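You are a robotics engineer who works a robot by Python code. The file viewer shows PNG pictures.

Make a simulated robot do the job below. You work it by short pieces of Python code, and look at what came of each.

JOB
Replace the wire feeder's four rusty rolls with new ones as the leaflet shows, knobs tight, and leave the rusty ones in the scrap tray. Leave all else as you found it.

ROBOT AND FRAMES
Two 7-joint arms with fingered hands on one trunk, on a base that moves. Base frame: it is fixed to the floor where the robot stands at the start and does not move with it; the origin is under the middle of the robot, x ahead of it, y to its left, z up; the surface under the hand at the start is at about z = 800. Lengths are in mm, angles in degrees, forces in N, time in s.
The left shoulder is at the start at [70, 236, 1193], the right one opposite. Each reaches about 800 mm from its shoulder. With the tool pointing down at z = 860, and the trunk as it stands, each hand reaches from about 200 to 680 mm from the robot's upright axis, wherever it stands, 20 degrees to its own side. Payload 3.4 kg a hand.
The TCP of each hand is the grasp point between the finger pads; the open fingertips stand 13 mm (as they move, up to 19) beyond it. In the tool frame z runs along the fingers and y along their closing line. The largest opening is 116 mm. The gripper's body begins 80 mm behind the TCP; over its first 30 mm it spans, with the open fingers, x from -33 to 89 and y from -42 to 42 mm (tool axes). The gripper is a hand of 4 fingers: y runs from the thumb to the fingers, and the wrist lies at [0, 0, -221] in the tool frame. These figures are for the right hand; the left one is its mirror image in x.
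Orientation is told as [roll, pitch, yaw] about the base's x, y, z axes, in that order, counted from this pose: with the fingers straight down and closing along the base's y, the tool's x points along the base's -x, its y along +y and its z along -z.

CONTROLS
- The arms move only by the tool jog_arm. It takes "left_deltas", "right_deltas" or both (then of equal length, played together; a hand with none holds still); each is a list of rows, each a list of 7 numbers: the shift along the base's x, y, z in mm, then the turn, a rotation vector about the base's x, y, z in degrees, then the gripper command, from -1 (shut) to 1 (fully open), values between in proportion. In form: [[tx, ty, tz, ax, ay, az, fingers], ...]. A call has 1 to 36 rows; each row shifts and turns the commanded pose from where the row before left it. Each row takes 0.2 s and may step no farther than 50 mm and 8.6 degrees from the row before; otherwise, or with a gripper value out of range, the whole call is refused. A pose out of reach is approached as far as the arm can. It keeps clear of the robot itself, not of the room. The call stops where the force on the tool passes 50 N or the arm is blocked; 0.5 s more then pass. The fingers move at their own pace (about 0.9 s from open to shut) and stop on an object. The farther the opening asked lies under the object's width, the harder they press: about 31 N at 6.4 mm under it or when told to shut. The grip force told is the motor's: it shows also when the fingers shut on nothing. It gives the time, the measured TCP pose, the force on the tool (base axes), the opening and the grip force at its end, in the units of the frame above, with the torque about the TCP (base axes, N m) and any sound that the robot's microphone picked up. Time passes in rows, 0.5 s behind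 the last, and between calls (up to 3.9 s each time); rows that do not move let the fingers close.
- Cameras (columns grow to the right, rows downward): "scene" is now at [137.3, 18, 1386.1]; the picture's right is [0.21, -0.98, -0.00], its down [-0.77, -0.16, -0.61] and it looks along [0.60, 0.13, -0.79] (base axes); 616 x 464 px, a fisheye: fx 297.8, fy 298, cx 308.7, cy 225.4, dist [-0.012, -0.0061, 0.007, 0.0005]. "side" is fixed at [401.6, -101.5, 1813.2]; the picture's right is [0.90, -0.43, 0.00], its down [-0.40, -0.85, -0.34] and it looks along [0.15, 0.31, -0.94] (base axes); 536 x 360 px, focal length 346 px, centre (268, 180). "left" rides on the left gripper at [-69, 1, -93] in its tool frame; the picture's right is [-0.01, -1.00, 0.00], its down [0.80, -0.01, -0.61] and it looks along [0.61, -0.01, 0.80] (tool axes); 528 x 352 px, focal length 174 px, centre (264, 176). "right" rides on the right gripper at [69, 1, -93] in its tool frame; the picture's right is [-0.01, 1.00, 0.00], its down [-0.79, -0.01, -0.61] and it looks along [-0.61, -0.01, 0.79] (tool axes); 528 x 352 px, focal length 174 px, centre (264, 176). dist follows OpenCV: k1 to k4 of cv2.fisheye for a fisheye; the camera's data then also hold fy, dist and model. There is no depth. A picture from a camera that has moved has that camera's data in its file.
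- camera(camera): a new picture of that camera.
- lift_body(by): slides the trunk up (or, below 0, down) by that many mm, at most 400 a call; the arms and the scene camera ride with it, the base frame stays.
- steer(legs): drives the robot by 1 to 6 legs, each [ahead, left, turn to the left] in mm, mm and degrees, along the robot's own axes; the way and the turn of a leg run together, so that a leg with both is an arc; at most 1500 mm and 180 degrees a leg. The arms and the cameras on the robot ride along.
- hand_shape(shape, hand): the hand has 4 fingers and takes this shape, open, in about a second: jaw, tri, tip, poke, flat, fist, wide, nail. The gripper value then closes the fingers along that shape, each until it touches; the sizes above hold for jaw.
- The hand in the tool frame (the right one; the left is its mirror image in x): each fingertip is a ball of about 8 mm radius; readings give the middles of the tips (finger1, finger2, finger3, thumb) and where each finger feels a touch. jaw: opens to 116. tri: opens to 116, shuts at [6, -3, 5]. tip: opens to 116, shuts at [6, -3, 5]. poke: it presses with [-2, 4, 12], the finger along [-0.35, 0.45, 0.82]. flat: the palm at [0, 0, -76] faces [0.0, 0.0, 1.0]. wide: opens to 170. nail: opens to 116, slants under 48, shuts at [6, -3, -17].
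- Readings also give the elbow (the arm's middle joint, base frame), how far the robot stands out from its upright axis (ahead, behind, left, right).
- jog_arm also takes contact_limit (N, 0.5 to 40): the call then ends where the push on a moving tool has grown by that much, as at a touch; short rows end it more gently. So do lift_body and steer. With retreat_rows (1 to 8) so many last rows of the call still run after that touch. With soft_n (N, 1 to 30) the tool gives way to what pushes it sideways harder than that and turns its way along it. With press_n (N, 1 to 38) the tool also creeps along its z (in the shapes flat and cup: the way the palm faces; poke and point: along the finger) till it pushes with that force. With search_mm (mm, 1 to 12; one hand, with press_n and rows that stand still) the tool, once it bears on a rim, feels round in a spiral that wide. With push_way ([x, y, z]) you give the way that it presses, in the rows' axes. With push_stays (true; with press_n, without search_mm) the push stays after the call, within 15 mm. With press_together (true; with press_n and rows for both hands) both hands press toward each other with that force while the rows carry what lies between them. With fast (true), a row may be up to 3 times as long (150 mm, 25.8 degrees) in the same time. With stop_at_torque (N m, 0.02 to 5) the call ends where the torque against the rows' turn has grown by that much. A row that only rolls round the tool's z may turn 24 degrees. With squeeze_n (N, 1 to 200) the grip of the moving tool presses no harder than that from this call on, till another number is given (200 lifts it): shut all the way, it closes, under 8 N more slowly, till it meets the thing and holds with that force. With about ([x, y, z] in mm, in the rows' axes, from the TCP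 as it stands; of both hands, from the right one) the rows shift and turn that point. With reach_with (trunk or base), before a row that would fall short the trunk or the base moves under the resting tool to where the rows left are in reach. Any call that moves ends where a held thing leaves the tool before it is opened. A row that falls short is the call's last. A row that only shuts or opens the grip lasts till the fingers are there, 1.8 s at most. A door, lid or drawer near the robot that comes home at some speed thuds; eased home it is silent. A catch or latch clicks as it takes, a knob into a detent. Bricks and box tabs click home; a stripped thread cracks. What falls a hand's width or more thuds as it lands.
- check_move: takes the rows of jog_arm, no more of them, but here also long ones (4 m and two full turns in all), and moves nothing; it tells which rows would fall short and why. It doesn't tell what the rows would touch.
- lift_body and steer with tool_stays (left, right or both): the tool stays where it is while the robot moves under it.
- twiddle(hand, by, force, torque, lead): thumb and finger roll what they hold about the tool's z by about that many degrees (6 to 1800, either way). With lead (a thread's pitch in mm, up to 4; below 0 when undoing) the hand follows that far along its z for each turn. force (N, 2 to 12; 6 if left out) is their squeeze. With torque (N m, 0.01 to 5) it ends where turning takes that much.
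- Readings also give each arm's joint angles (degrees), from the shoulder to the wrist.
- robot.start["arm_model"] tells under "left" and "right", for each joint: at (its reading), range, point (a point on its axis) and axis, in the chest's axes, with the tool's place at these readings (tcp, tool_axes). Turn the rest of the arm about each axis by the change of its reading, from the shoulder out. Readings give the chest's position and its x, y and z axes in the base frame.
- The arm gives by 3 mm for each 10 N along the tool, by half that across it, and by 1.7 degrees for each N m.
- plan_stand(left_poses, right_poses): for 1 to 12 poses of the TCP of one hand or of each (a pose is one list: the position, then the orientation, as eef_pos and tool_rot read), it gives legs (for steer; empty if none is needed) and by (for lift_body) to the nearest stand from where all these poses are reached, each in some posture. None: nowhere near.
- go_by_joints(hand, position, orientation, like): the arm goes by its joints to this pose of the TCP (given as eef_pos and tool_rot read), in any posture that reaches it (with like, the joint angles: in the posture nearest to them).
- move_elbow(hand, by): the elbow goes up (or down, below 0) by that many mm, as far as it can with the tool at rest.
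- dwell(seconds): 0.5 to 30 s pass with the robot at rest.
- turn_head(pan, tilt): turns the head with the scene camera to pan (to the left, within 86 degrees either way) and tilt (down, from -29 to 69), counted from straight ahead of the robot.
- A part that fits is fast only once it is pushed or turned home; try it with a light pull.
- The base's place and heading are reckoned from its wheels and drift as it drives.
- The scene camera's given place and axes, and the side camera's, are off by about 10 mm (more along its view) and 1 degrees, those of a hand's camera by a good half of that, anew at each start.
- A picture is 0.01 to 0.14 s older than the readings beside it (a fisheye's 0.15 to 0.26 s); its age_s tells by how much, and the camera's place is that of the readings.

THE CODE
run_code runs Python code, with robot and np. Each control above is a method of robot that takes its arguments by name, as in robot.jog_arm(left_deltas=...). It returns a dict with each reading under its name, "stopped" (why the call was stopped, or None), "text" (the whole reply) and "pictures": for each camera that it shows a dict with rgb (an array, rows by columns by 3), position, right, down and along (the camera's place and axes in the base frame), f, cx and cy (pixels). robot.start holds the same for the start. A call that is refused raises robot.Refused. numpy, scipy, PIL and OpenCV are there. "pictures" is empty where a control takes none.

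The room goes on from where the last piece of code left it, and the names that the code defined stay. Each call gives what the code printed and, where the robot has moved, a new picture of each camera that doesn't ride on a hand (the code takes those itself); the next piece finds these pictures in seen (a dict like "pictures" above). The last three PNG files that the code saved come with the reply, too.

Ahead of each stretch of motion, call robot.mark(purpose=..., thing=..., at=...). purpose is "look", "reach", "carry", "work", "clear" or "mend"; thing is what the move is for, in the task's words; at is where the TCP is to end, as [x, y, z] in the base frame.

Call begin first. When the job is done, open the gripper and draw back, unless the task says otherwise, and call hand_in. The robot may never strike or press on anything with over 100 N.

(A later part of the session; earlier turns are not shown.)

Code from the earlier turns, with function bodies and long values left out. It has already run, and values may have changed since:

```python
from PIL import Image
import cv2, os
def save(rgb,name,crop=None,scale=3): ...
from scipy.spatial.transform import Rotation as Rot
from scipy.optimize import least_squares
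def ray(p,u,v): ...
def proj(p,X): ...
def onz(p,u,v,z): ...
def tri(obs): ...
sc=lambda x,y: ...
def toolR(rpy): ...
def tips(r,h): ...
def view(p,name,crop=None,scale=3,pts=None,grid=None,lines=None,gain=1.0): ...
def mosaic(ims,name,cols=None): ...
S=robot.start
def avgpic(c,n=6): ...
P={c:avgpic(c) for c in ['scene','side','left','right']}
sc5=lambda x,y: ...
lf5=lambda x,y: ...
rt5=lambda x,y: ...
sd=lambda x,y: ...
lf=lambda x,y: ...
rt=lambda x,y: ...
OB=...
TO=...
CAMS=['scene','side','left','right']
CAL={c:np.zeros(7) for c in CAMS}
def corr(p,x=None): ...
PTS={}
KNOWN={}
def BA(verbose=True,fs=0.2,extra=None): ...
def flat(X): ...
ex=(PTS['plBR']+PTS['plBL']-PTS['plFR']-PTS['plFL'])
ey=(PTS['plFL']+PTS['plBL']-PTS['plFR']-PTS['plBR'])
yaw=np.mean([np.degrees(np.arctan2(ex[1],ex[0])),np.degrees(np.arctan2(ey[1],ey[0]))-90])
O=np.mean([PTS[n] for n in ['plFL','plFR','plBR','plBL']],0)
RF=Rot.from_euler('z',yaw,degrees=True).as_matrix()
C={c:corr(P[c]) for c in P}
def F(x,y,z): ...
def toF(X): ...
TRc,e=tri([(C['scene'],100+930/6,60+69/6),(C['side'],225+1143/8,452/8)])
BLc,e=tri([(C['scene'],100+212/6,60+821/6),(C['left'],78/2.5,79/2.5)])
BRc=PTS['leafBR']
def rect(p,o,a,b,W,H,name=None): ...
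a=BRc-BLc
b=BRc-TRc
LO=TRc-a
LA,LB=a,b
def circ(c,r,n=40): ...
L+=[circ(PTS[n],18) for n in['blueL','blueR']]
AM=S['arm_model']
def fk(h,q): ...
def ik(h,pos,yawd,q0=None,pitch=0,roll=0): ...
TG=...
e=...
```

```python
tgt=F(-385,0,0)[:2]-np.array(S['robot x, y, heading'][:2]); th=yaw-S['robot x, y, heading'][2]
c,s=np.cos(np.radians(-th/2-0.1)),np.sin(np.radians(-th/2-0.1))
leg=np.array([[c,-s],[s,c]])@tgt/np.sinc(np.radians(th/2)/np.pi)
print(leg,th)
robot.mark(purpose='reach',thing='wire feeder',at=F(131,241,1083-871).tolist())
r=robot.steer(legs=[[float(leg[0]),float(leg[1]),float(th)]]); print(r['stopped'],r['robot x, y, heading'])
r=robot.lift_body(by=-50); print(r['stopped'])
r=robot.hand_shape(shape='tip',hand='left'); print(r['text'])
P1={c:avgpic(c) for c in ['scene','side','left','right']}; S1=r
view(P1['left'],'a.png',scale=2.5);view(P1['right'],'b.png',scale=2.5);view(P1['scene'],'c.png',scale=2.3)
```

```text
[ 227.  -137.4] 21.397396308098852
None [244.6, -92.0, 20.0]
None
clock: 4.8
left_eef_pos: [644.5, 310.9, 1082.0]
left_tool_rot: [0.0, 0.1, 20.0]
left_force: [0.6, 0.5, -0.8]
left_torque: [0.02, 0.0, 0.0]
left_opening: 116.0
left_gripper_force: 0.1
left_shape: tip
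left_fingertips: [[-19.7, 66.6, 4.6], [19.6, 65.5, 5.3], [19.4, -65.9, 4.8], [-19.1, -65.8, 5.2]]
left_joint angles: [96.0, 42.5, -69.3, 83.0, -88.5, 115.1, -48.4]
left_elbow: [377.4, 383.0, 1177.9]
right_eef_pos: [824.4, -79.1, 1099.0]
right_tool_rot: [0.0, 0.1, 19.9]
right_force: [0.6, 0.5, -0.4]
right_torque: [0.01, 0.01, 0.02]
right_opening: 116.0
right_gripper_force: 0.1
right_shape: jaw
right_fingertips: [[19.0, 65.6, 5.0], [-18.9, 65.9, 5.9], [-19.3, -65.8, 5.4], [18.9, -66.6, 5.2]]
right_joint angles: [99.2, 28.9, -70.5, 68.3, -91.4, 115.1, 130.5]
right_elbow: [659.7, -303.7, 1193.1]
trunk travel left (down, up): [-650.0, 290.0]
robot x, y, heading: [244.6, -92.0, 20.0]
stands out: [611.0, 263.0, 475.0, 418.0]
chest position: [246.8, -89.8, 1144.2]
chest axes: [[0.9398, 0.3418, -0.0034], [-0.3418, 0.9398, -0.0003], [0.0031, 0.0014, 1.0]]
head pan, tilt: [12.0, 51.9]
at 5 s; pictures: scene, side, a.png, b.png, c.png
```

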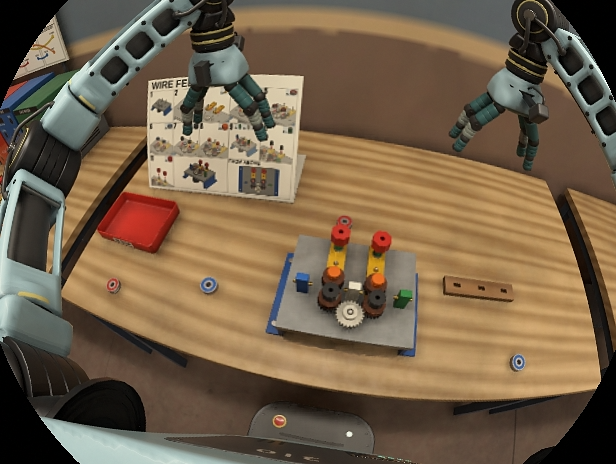

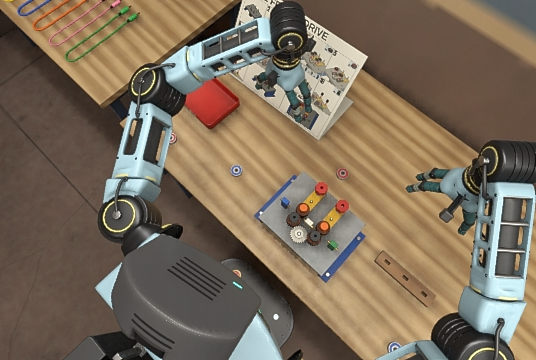

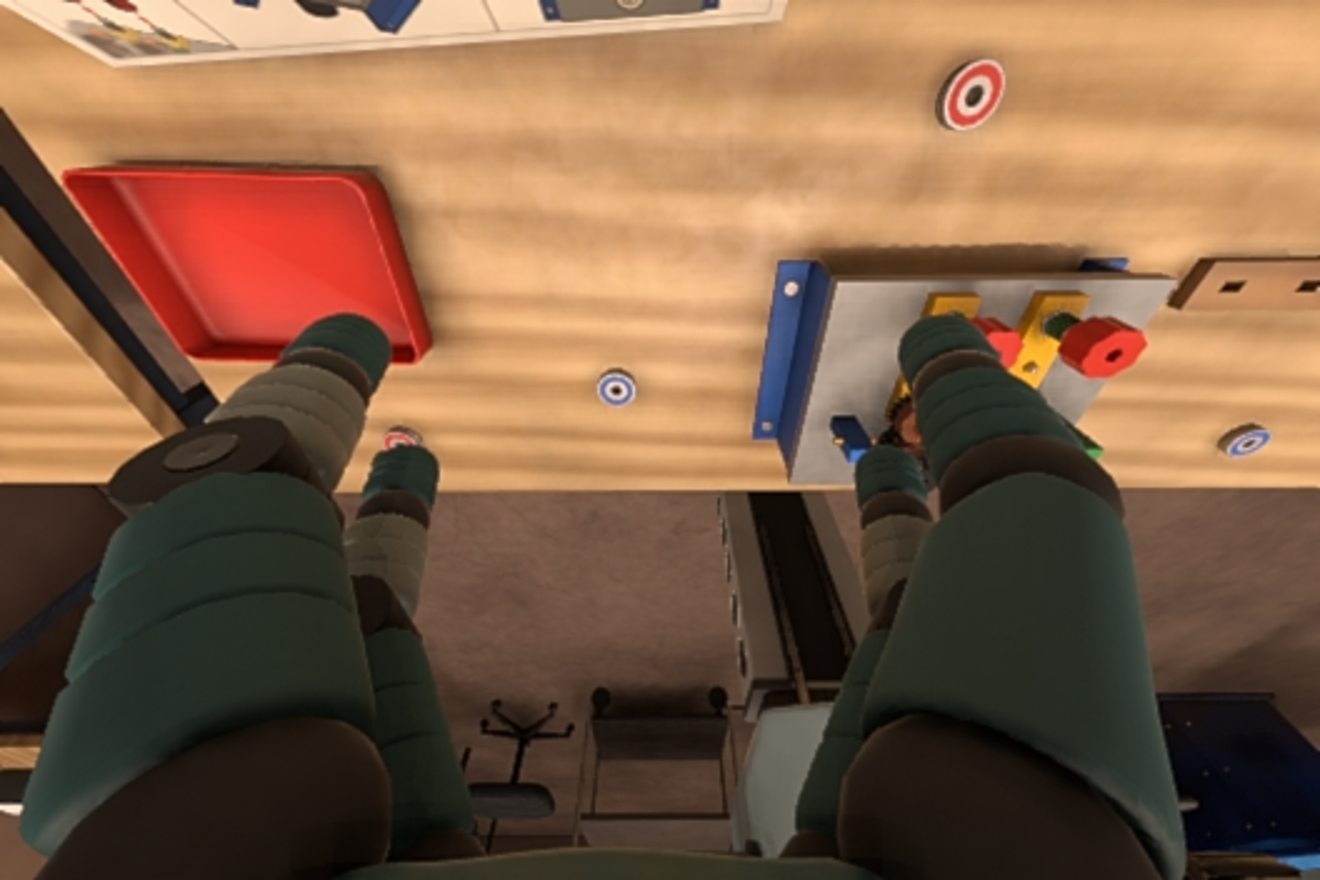

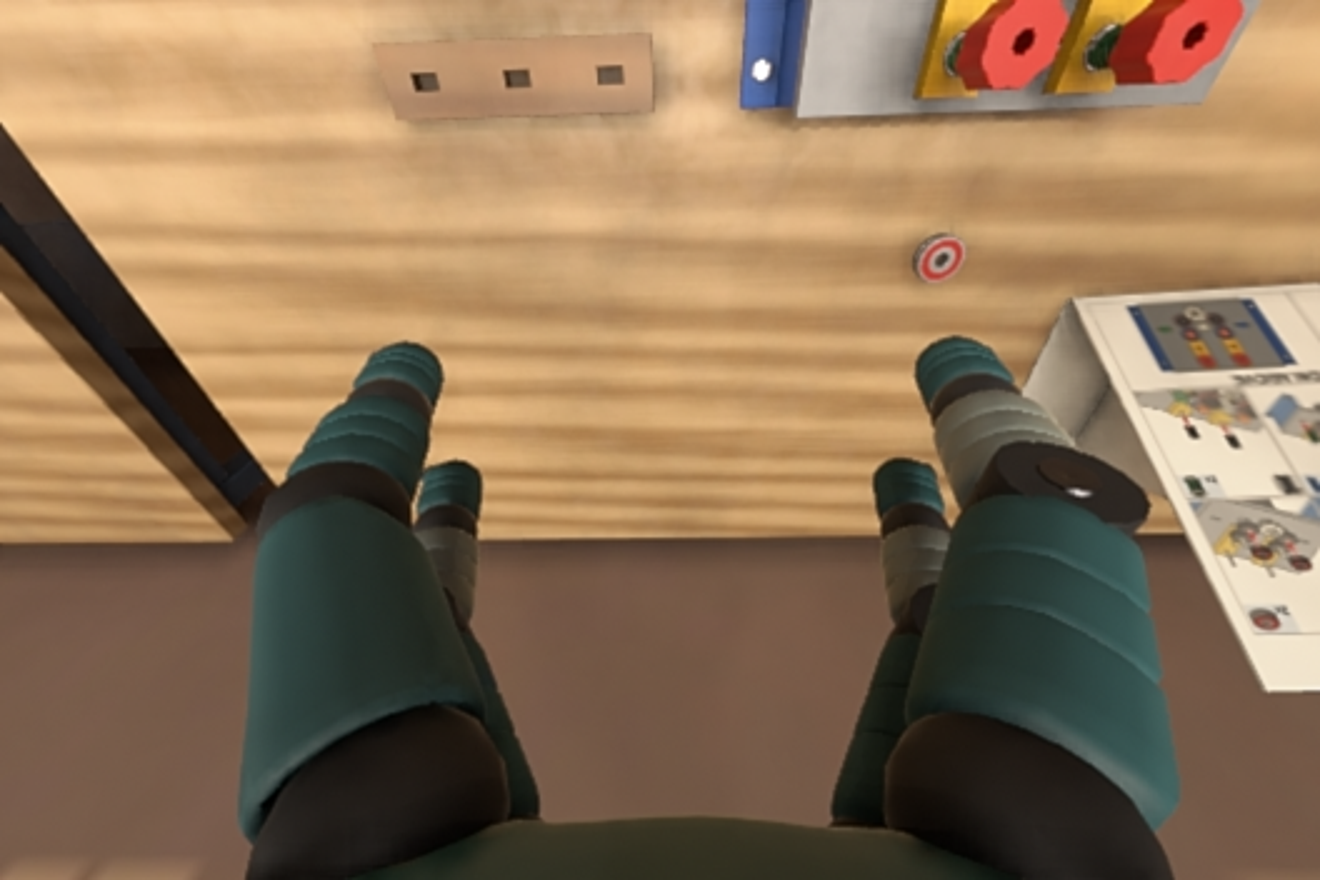

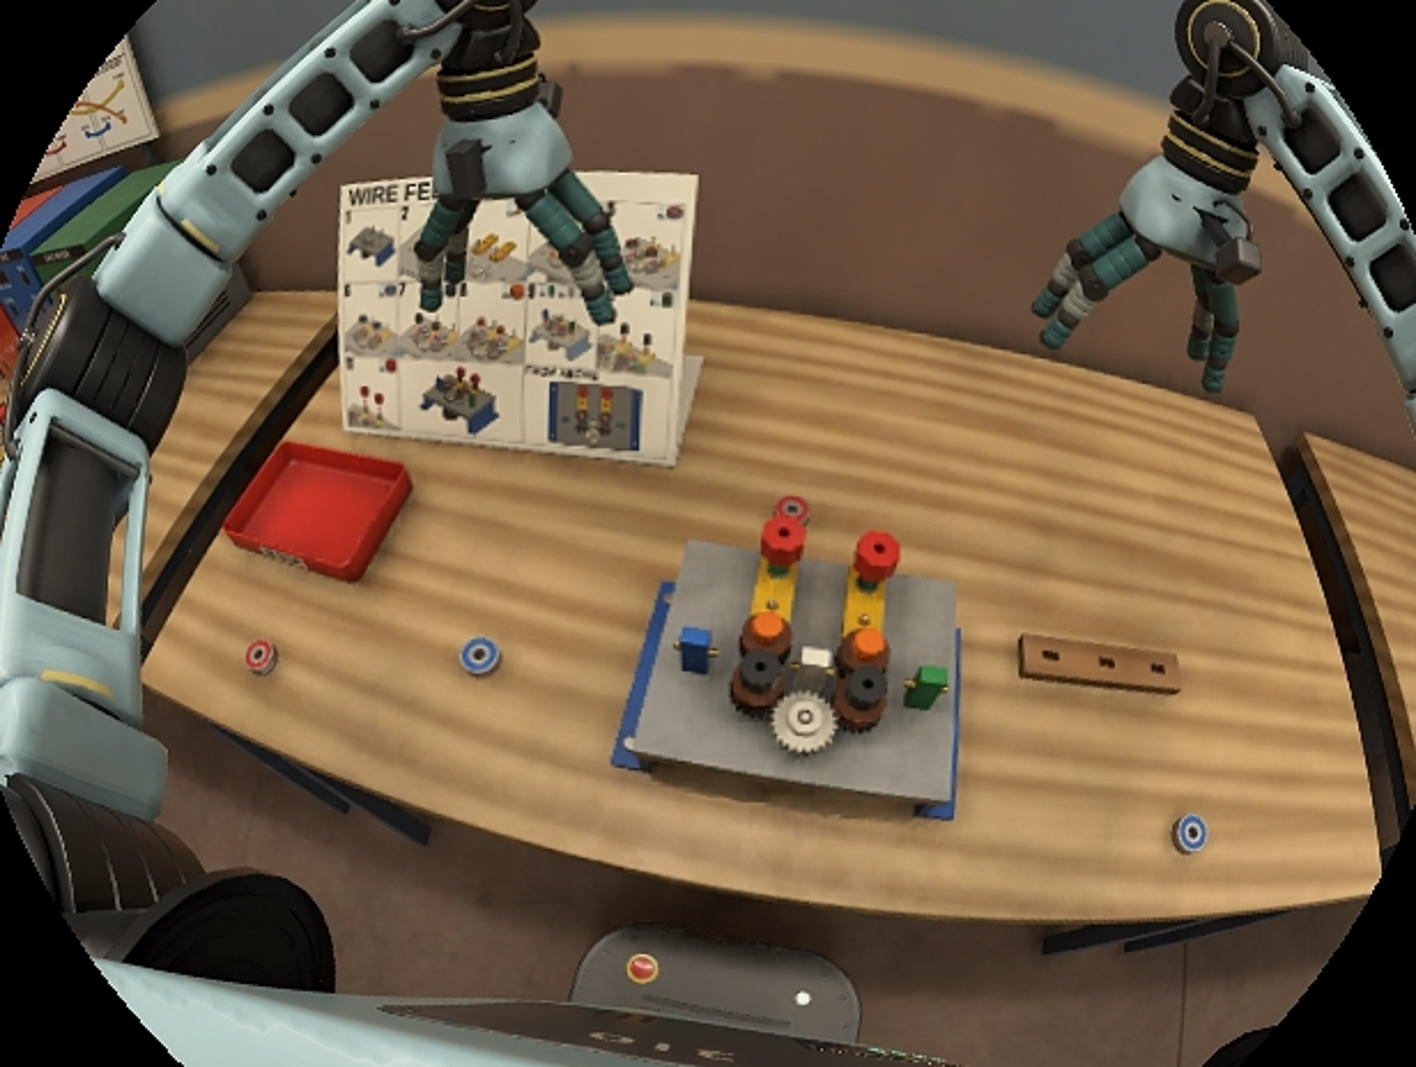

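```python
C1={c:corr(P1[c]) for c in P1}
pts=list(PTS.values())
view(C1['scene'],'a.png',(250,205,535,375),5,pts,grid=10)
view(C1['left'],'b.png',(230,0,528,200),5,pts,grid=10)
view(C1['right'],'c.png',(140,0,528,130),4,pts,grid=10)
```

```text
at 5 s; pictures: a.png, b.png, c.png
```

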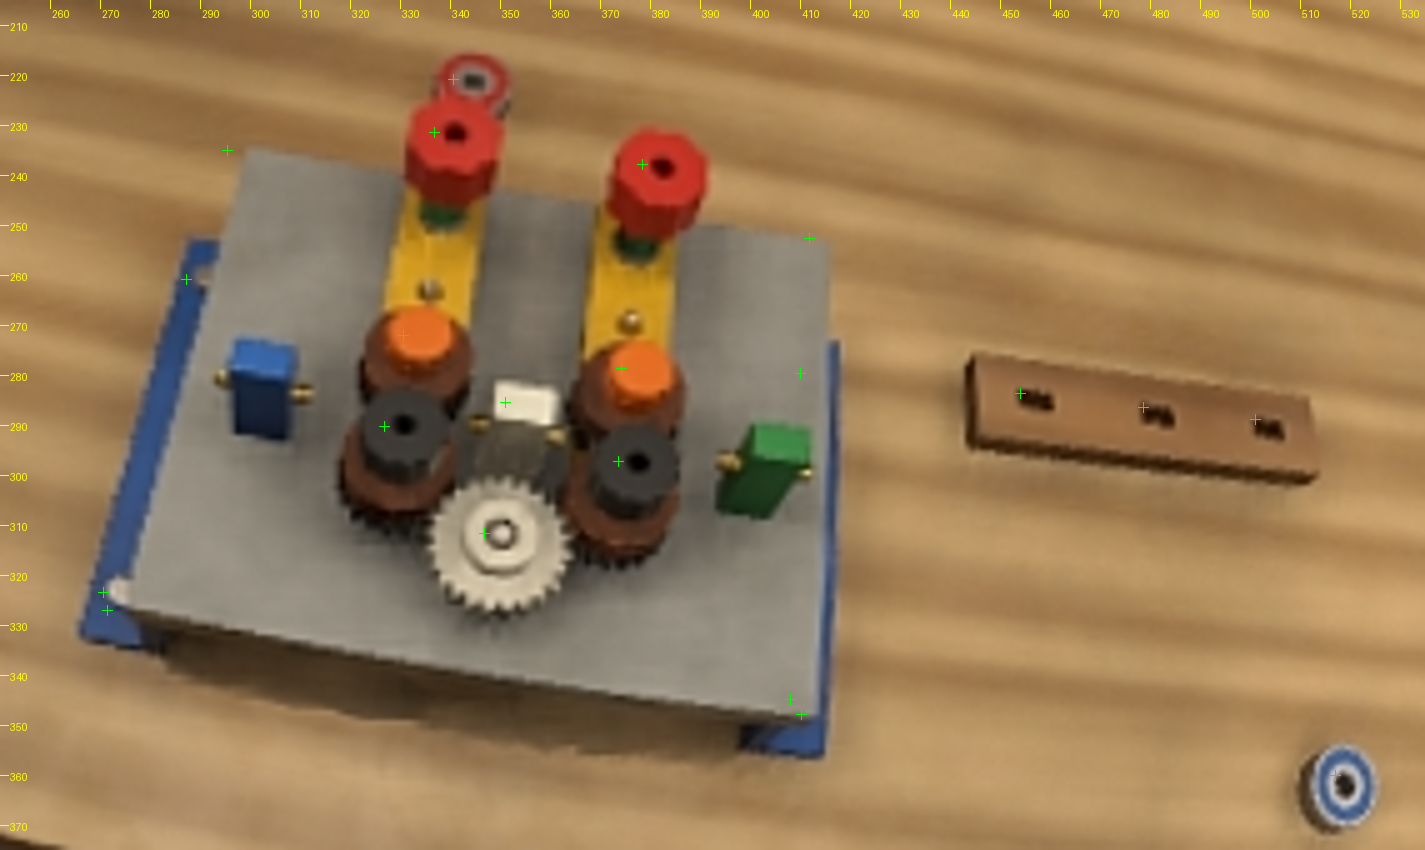

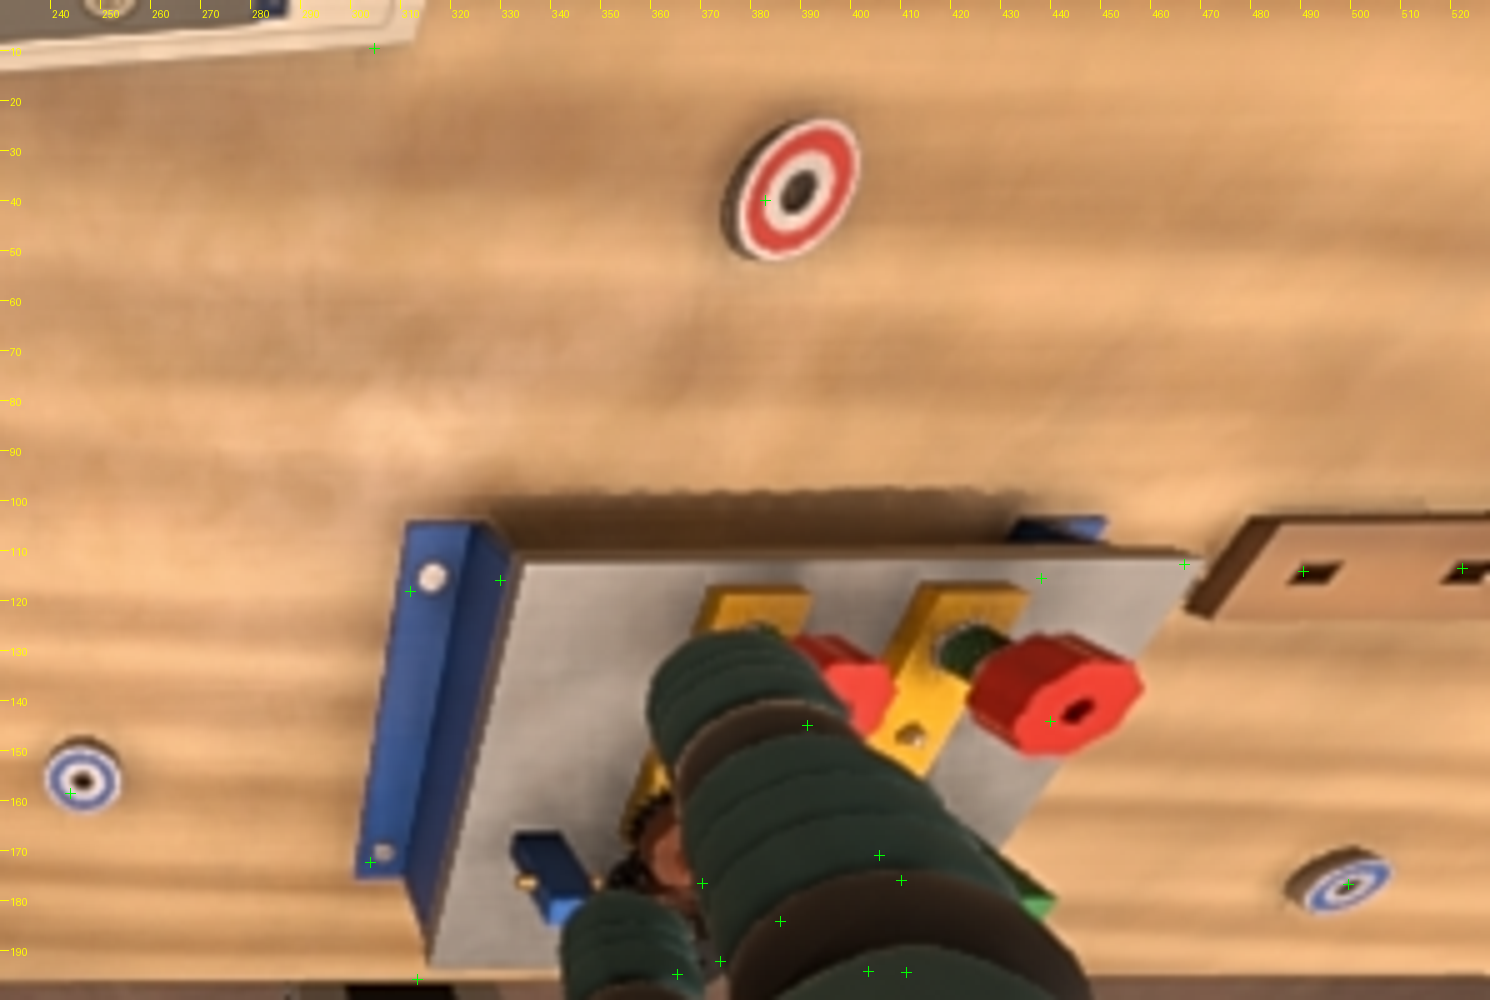

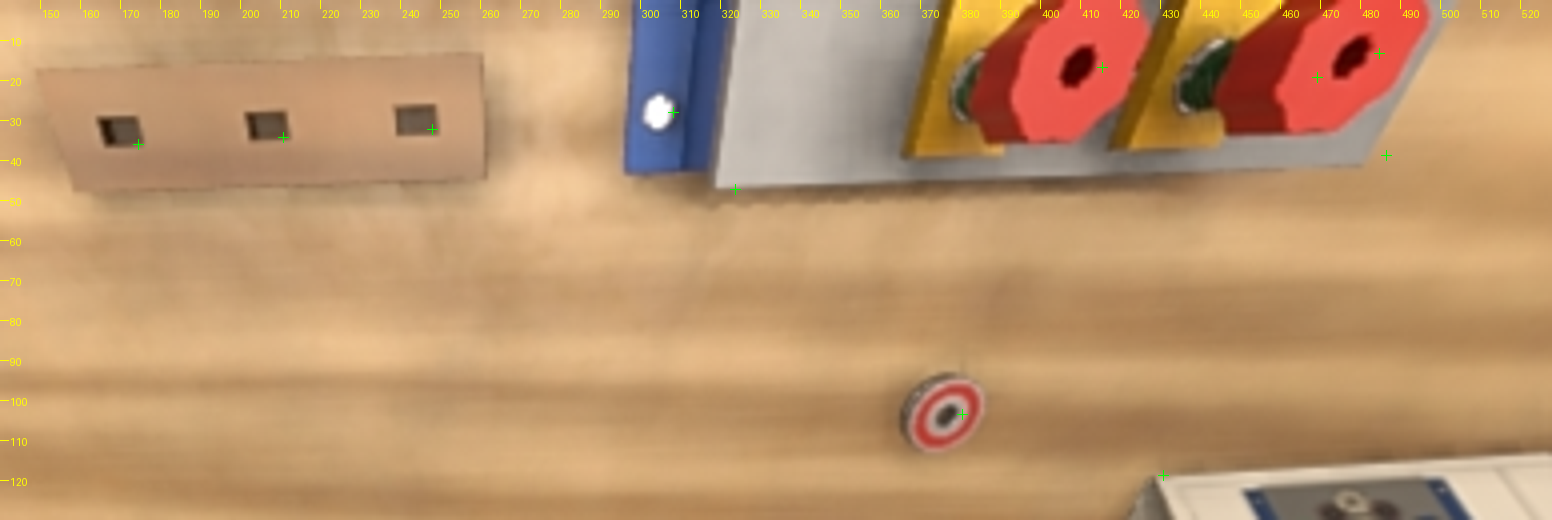

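```python
for c in ['scene','side','left','right']: P[c]['old']=True
DR=np.zeros(3)
def driftT(d): return Rot.from_euler('z',d[2],degrees=True).as_matrix(),np.array([d[0],d[1],0])+np.array([600,50,0])-Rot.from_euler('z',d[2],degrees=True).as_matrix()@np.array([600,50,0])
def corr(p,x=None,d=None):
    if x is None: x=CAL[p['cam']]
    if d is None: d=DR
    A=np.stack([p['right'],p['down'],p['along']],1)
    U,_,Vt=np.linalg.svd(A);A=U@Vt
    B=A@Rot.from_rotvec(np.radians(x[3:6])).as_matrix()
    pos=p['position']+A@x[:3]
    if p.get('old') or p['cam']=='side':
        Rd,td=driftT(d); B=Rd@B; pos=Rd@pos+td
    q=dict(p); q['position']=pos; q['right'],q['down'],q['along']=B.T
    q['f']=p['f']*(1+x[6]/100)
    if 'fy' in p: q['fy']=p['fy']*(1+x[6]/100)
    return q
def BA(verbose=True,fs=0.2,extra=None,show=None):
    global DR
    names=list(OB)
    x0=np.concatenate([np.concatenate([CAL[c] for c in CAMS]),[1,0],DR,np.concatenate([PTS[n] if n in PTS else tri([(corr(p),u,v) for p,u,v in OB[n]])[0] for n in names])])
    def res(x,det=None):
        cal={c:x[7*i:7*i+7] for i,c in enumerate(CAMS)}; dy,dz=x[28:30]; d=x[30:33]; X=dict(zip(names,x[33:].reshape(-1,3)))
        r=[]; cache={}
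        def cp(p):
            if id(p) not in cache: cache[id(p)]=corr(p,cal[p['cam']],d)
            return cache[id(p)]
        for c in CAMS:
            s=1 if c in('scene','side') else .6
            r+=list(cal[c]/np.array([8*s,8*s,12*s,s,s,s,fs]))
        r+=[(dy-2)/3,dz/3]
        for n in names:
            for p,u,v in OB[n]:
                e=proj(cp(p),X[n])-[u,v]; r+=list(e/p.get('sig',0.5))
                if det is not None: det.setdefault(n,[]).append((p['cam'][:2],np.round(e,1).tolist()))
            if n in KNOWN: r+=list((X[n]-KNOWN[n][0])/KNOWN[n][1])
        for p,rd,h,i,u,v in TO:
            t=np.array(rd[h+'_fingertips'][i]); t=t+[0,np.sign(t[1])*dy,dz]
            W=np.array(rd[h+'_eef_pos'])+toolR(rd[h+'_tool_rot'])@t
            if rd is S:
                Rd,td=driftT(d); W=Rd@W+td
            e=proj(cp(p),W)-[u,v]; r+=list(e/(2 if p['cam'] in('left','right') else 0.9))
            if det is not None: det.setdefault('tips',[]).append((p['cam'][:2],np.round(e,1).tolist()))
        if extra: r+=extra(X)
        return np.array(r)
    s=least_squares(res,x0,loss='soft_l1',f_scale=2.,max_nfev=25)
    x=s.x; DR=x[30:33]
    for i,c in enumerate(CAMS): CAL[c]=x[7*i:7*i+7]
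    for n,X in zip(names,x[33:].reshape(-1,3)): PTS[n]=X
    det={};res(x,det)
    print('cost',round(s.cost,1),'dy,dz',x[28:30],'drift',np.round(DR,2).tolist())
    for c in CAMS: print(c,np.round(CAL[c],2).tolist())
    setF()
    if verbose:
        for n in det:
            if n!='tips': print(n,PTS.get(n),toF(PTS[n]),'maxerr',max(np.hypot(*e) for _,e in det[n]).round(1), det[n][-2:])
def setF():
    global O,RF,yaw
    ex=(PTS['plBR']+PTS['plBL']-PTS['plFR']-PTS['plFL']); ey=(PTS['plFL']+PTS['plBL']-PTS['plFR']-PTS['plBR'])
    yaw=np.mean([np.degrees(np.arctan2(ex[1],ex[0])),np.degrees(np.arctan2(ey[1],ey[0]))-90])
    O=np.mean([PTS[n] for n in ['plFL','plFR','plBR','plBL']],0)
    RF=Rot.from_euler('z',yaw,degrees=True).as_matrix(); print('O',O,'yaw',round(yaw,2))
def addobs(p,crop,scale,d):
    for n,(x,y) in d.items(): OB.setdefault(n,[]).append((p,crop[0]+x/scale,crop[1]+y/scale))
addobs(P1['scene'],(250,205),5,dict(redB=(473,81),rdL=(455,133),rdR=(662,167),plBL=(248,149),plBR=(829,241),plFR=(817,716),bkL=(404,425),bkR=(638,462),gear=(502,533),white=(526,403),orL=(419,331),orR=(640,368),slot1=(1036,399),slot2=(1157,414),slot3=(1268,427),blueR=(1345,785)))
addobs(P1['scene'],(0,0),2.3,dict(blueL=(479,654),redL=(259,654),leafBR=(676,466)))
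addobs(P1['left'],(230,0),5,dict(redB=(798,191),boltBL=(432,577),boltFL=(384,852),plBL=(524,564),plBR=(1203,556),plFL=(430,966),rdR=(1077,711),slot1=(1315,574),blueL=(83,781),blueR=(1346,887),leafBR=(415,40)))
addobs(P1['right'],(140,0),4,dict(slot3=(120,131),slot2=(267,126),slot1=(417,120),boltBR=(658,112),plBR=(715,188),plBL=(1364,166),rdR=(1078,65),rdL=(1351,56),redB=(947,415),leafBR=(1157,478)))
BA(extra=flat)
```

```text
cost 46.9 dy,dz [ 1.3 -1.4] drift [4.47, -4.8, -0.81]
scene [-10.02, -9.91, 11.24, 0.45, 0.27, -0.29, -0.01]
side [1.24, -0.85, 4.4, -0.04, -0.27, -0.2, 0.05]
left [2.64, -0.27, 7.3, -0.74, -0.35, 0.41, 0.04]
right [-2.39, -0.47, 2.5, 0.03, -0.58, -0.06, -0.12]
O [608.1  43.  871.9] yaw 20.68
bkL [559.4  63.1 928.2] [-38.4  36.   56.3] maxerr 0.3 [('ri', [0.0, -0.3]), ('sc', [-0.0, -0.1])]
bkR [584.8  -4.3 928.2] [-38.5 -36.   56.3] maxerr 0.4 [('ri', [0.2, -0.4]), ('sc', [-0.2, -0.1])]
orL [594.6  75.9 919.5] [-0.9 35.6 47.7] maxerr 0.7 [('ri', [0.6, 0.4]), ('sc', [0.6, 0.4])]
orR [619.8   9.1 919.6] [ -1.  -35.8  47.7] maxerr 0.5 [('ri', [0.1, 0.3]), ('sc', [0.1, 0.0])]
rdL [660.5 100.8 934.3] [69.5 35.5 62.4] maxerr 0.5 [('sc', [0.2, 0.0]), ('ri', [0.2, 0.3])]
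rdR [685.9  33.7 934.3] [ 69.6 -36.2  62.4] maxerr 1.0 [('le', [-0.3, 1.0]), ('ri', [0.1, 0.6])]
gear [554.5  22.7 902. ] [-57.3  -0.   30.1] maxerr 0.5 [('ri', [-0.0, -0.5]), ('sc', [-0.0, -0.1])]
white [589.5  36.  920. ] [-19.8   0.   48.1] maxerr 0.4 [('ri', [0.2, 0.0]), ('sc', [-0.3, -0.2])]
plFL [479.6 116.8 871.7] [-94.1 114.4  -0.2] maxerr 0.7 [('ri', [-0.0, -0.3]), ('le', [-0.2, 0.7])]
plFR [559.7 -97.8 872.1] [ -95.  -114.6    0.2] maxerr 0.6 [('le', [-0.2, -0.6]), ('sc', [-0.3, 0.1])]
plBR [737.2 -30.7 871.7] [  94.8 -114.5   -0.2] maxerr 0.6 [('le', [0.2, 0.6]), ('ri', [0.1, 0.2])]
plBL [655.8 183.6 872.1] [ 94.3 114.7   0.2] maxerr 1.0 [('le', [-0.0, 1.0]), ('ri', [-0.7, 0.1])]
boltFL [497.7 138.6 811.9] [-69.5 128.5 -60. ] maxerr 0.4 [('si', [0.3, 0.1]), ('le', [-0.3, 0.2])]
boltBL [628.1 187.6 811.8] [ 69.9 128.2 -60.1] maxerr 0.7 [('si', [0.0, 0.2]), ('le', [-0.4, 0.6])]
boltFR [ 587.3 -102.3  811.8] [ -70.8 -128.6  -60.1] maxerr 0.9 [('ri', [-0.3, -0.4]), ('si', [-0.0, 0.3])]
boltBR [718.4 -52.2 811.8] [  69.6 -128.   -60.1] maxerr 0.2 [('si', [0.1, -0.2]), ('ri', [-0.1, -0.1])]
slot1 [ 753.8 -145.4  816.7] [  69.8 -227.7  -55.2] maxerr 0.2 [('le', [-0.1, -0.0]), ('ri', [-0.2, 0.0])]
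slot2 [ 775.9 -203.5  816.6] [  70.  -289.9  -55.3] maxerr 0.2 [('sc', [0.0, -0.0]), ('ri', [-0.1, -0.0])]
slot3 [ 797.6 -261.2  816.6] [  69.9 -351.5  -55.3] maxerr 0.2 [('sc', [0.0, 0.0]), ('ri', [-0.1, -0.0])]
redB [777.8 142.1 814.3] [193.8  32.8 -57.6] maxerr 0.7 [('le', [-0.3, 0.4]), ('ri', [-0.3, 0.6])]
blueL [487.5 294.3 814.1] [-24.  277.7 -57.8] maxerr 0.4 [('sc', [0.3, -0.1]), ('le', [0.0, 0.2])]
redL [344.7 486.9 814.2] [-89.6 508.3 -57.7] maxerr 0.6 [('le', [0.5, -0.2]), ('sc', [-0.1, -0.1])]
blueR [ 652.5 -343.2  814.3] [ -94.9 -377.   -57.6] maxerr 0.4 [('sc', [-0.2, -0.2]), ('le', [0.1, -0.3])]
leafBR [767.6 274.2 808.2] [230.9 160.  -63.6] maxerr 1.6 [('le', [-0.3, 0.5]), ('ri', [-1.5, 0.4])]
at 5 s; pictures: none, as the robot has not moved
```

```python
LAST=S1
def pose(h,r=None):
    r=r or LAST; return np.array(r[h+'_eef_pos'],float),toolR(r[h+'_tool_rot'])
GV={'left':1.,'right':1.}
def gval(w): return float(np.clip(2*w/116-1,-1,1))
def mkrows(h,wps,step=40,astep=7.5,start=None,blend=True):
    """wps: list of (pos, yaw or R or None, opening or None[, step]); corners rounded"""
    p,R=start or pose(h); g=GV[h]; Ps=[p];Rs=[R];Gs=[g]
    for w in wps:
        p1=np.array(w[0],float); R1=R if w[1] is None else (toolR([0,0,w[1]]) if np.isscalar(w[1]) else w[1])
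        g1=g if w[2] is None else (gval(w[2]) if w[2]>=0 else -1.)
        st=w[3] if len(w)>3 else step
        rv=Rot.from_matrix(R1@R.T).as_rotvec()
        n=max(1,int(np.ceil(max(np.linalg.norm(p1-p)/st,np.degrees(np.linalg.norm(rv))/astep)-1e-6)))
        for i in range(1,n+1):
            Ps.append(p+(p1-p)*i/n); Rs.append(Rot.from_rotvec(rv*i/n).as_matrix()@R); Gs.append(g+(g1-g)*i/n)
        p,R,g=p1,R1,g1
    rows=[]
    for i in range(1,len(Ps)):
        rows.append([*map(float,Ps[i]-Ps[i-1]),*map(float,np.degrees(Rot.from_matrix(Rs[i]@Rs[i-1].T).as_rotvec())),float(Gs[i])])
    return rows
def still(h,n=1,g=None): return [[0,0,0,0,0,0,GV[h] if g is None else g]]*n
def brief(r,hs=('left','right')):
    print('t',r['clock'],'stopped:',r['stopped'])
    for h in hs:
        print(h,'F-pos',toF(r[h+'_eef_pos']),'rot',r[h+'_tool_rot'],'f',r[h+'_force'],'tq',r[h+'_torque'],'open',r[h+'_opening'],'gf',r[h+'_gripper_force'],'q',np.round(r[h+'_joint angles']))
        print('   tips F',[np.round(toF(t),1).tolist() for t in tips(r,h)])
    known=set(S.keys())
    ex={k:v for k,v in r.items() if k not in known}
    if ex: print('   extra',ex)
def jog(left=None,right=None,quiet=False,**kw):
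    global LAST
    a={}
    if left and right:
        n=max(len(left),len(right))
        left=left+[[0]*6+[left[-1][6]]]*(n-len(left)); right=right+[[0]*6+[right[-1][6]]]*(n-len(right))
    if left: a['left_deltas']=left
    if right: a['right_deltas']=right
    r=robot.jog_arm(**a,**kw); LAST=r
    if left: GV['left']=left[-1][6]
    if right: GV['right']=right[-1][6]
    if not quiet: brief(r,[h for h,x in(('left',left),('right',right)) if x])
    return r
def mark(purpose,thing,at): robot.mark(purpose=purpose,thing=thing,at=[float(v) for v in at])
tg=F(-10,39,125)
rows=mkrows('left',[(tg,yaw,44)])
print(robot.check_move(left_deltas=rows)['text'])
mark('reach','left orange cap',tg)
r=jog(left=rows); print(r['text'])
L2=avgpic('left'); S2=r
view(corr(L2),'a.png',scale=2.7,pts=list(PTS.values())+list(tips(r,'left')))
view(corr(avgpic('scene',3)),'b.png',(230,120,470,360),5,pts=tips(r,'left'))
```

```text
every row is in reach
left fingertips at the last pose, as now bent (base frame): [[580.0, 144.0, 994.0], [544.0, 130.0, 994.0], [591.0, 7.0, 994.0], [626.0, 20.0, 994.0]]
t 7.5 stopped: None
left F-pos [ -9.3  41.  124.7] rot [-0.2, 0.2, 20.5] f [-0.2, -0.5, -0.2] tq [0.0, -0.01, 0.01] open 43.8 gf 0.2 q [ 97.  28. -83. 112. -80.  97.  -4.]
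   tips F [[10.3, 70.8, 119.8], [-28.5, 71.1, 119.9], [-29.2, 10.4, 119.5], [9.7, 11.1, 119.7]]
   extra {"left joints allow a turn about the tool's z of": [160.0, -180.0]}
clock: 7.5
left_eef_pos: [584.9, 78.0, 996.6]
left_tool_rot: [-0.2, 0.2, 20.5]
left_force: [-0.2, -0.5, -0.2]
left_torque: [0.0, -0.01, 0.01]
left_opening: 43.8
left_gripper_force: 0.2
left_shape: tip
left_fingertips: [[-19.5, 29.9, 4.7], [19.3, 30.1, 4.8], [19.8, -30.6, 5.4], [-19.1, -29.8, 5.0]]
left_joint angles: [96.9, 28.1, -83.2, 112.4, -80.5, 96.8, -4.4]
left_elbow: [429.0, 338.6, 1179.1]
right_eef_pos: [823.8, -79.2, 1098.0]
right_tool_rot: [0.1, 0.1, 19.9]
right_force: [-0.1, -0.1, 0.0]
right_torque: [0.03, -0.01, -0.01]
right_opening: 116.0
right_gripper_force: 0.1
right_shape: jaw
right_fingertips: [[19.0, 65.6, 5.0], [-18.9, 65.9, 5.9], [-19.3, -65.8, 5.4], [18.9, -66.6, 5.2]]
right_joint angles: [99.1, 28.9, -70.5, 68.2, -91.4, 115.1, 130.5]
right_elbow: [659.7, -303.7, 1193.1]
left joints allow a turn about the tool's z of: [160.0, -180.0]
trunk travel left (down, up): [-650.0, 290.0]
robot x, y, heading: [244.6, -92.0, 20.0]
stands out: [600.0, 263.0, 399.0, 419.0]
chest position: [247.3, -90.6, 1143.3]
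chest axes: [[0.9398, 0.3417, -0.0032], [-0.3417, 0.9398, 0.0003], [0.0031, 0.0008, 1.0]]
head pan, tilt: [12.0, 51.9]
at 7 s; pictures: scene, side, a.png, b.png
```

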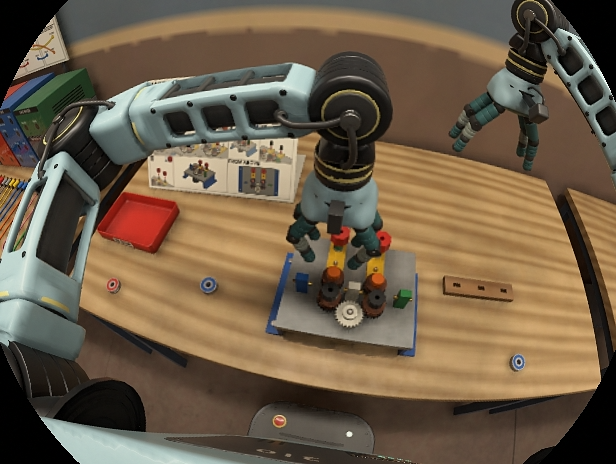

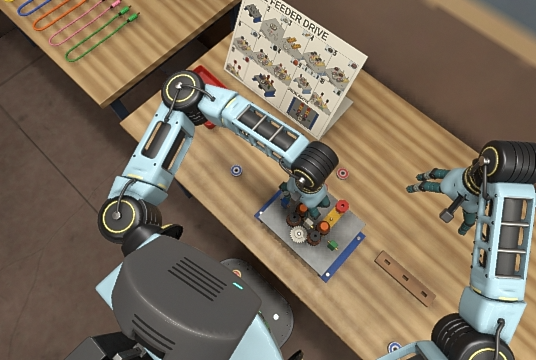

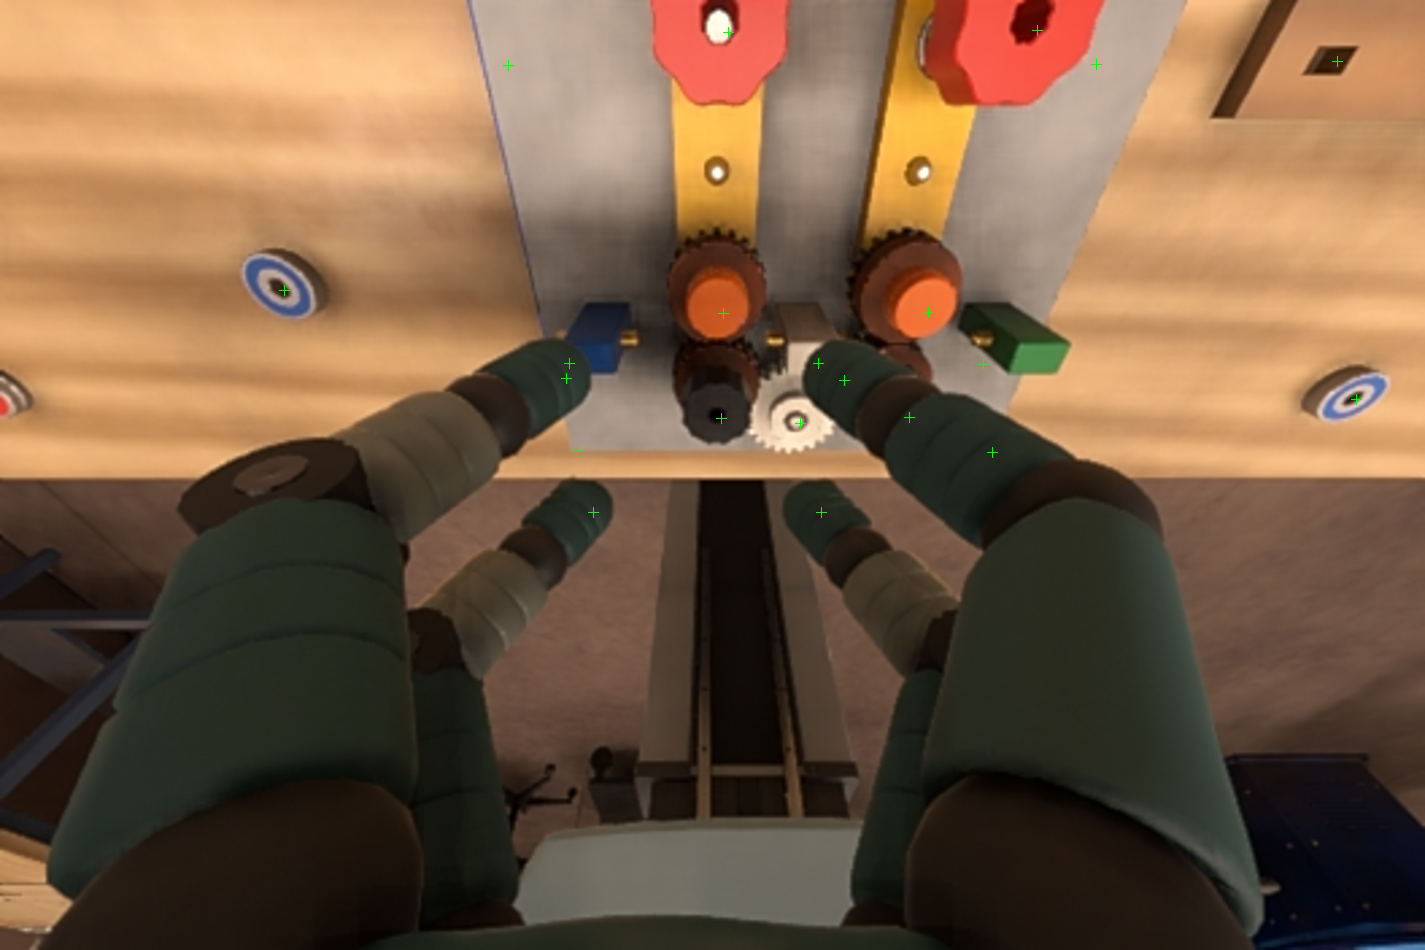

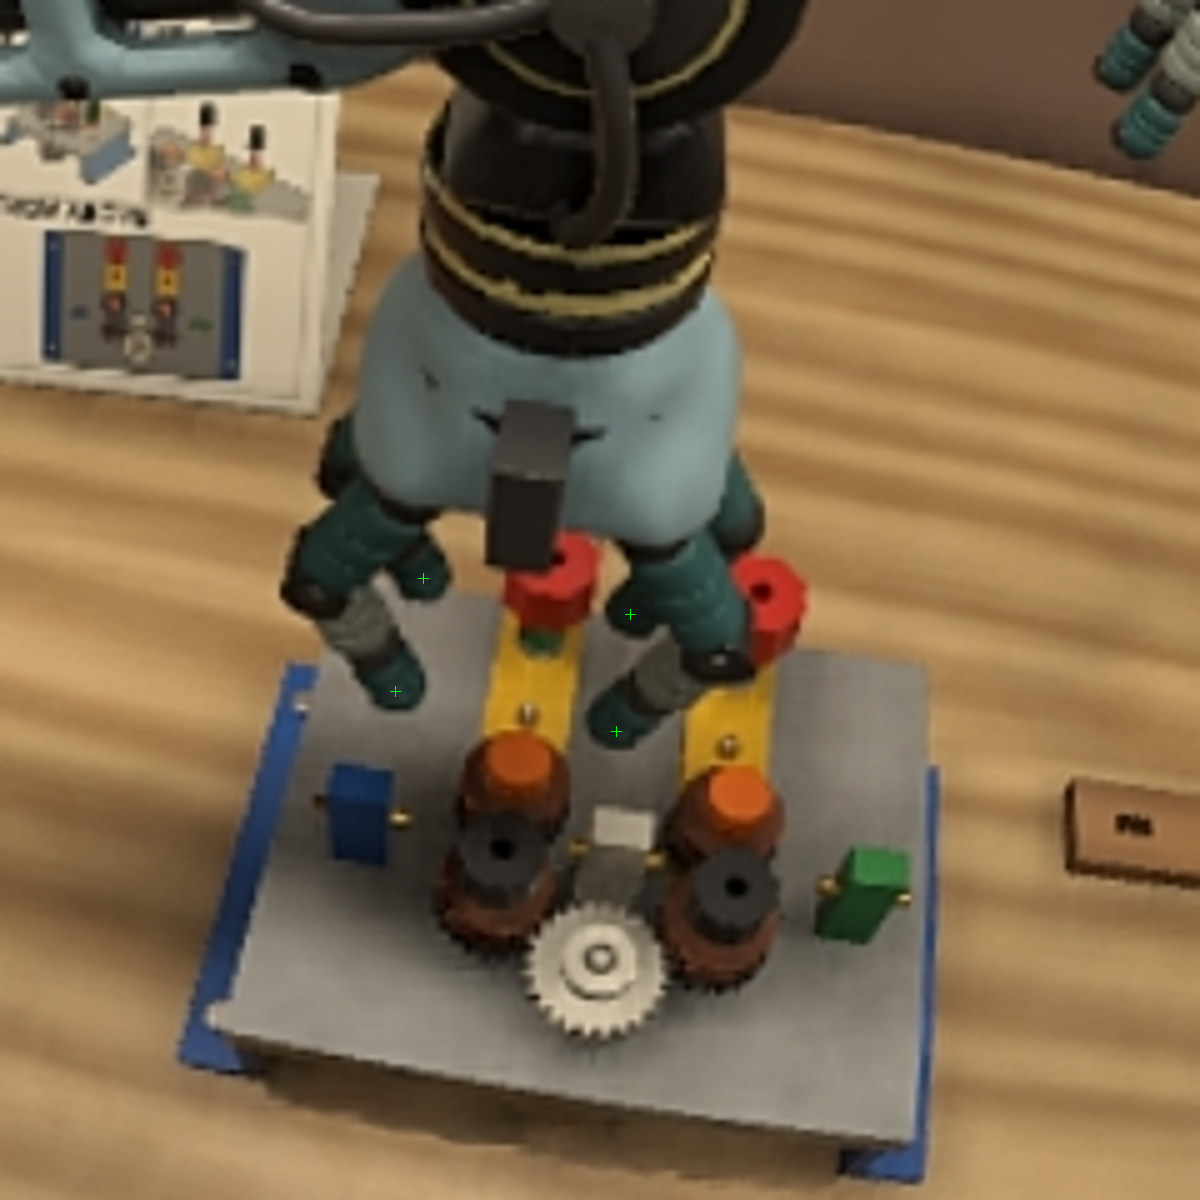

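```python
SC2=avgpic('scene',6); SD2=avgpic('side',6)
view(L2,'a.png',(195,55,405,175),7,grid=10,gain=1.5)
view(L2,'b.png',(230,0,528,50),5,grid=10,gain=1.3)
rect(corr(SD2),*( (lambda Rd,td:(Rd@LO+td,Rd@LA,Rd@LB))(*driftT(DR)) ),1400,1000,'c.png')
```

```text
at 7 s; pictures: a.png, b.png, c.png
```

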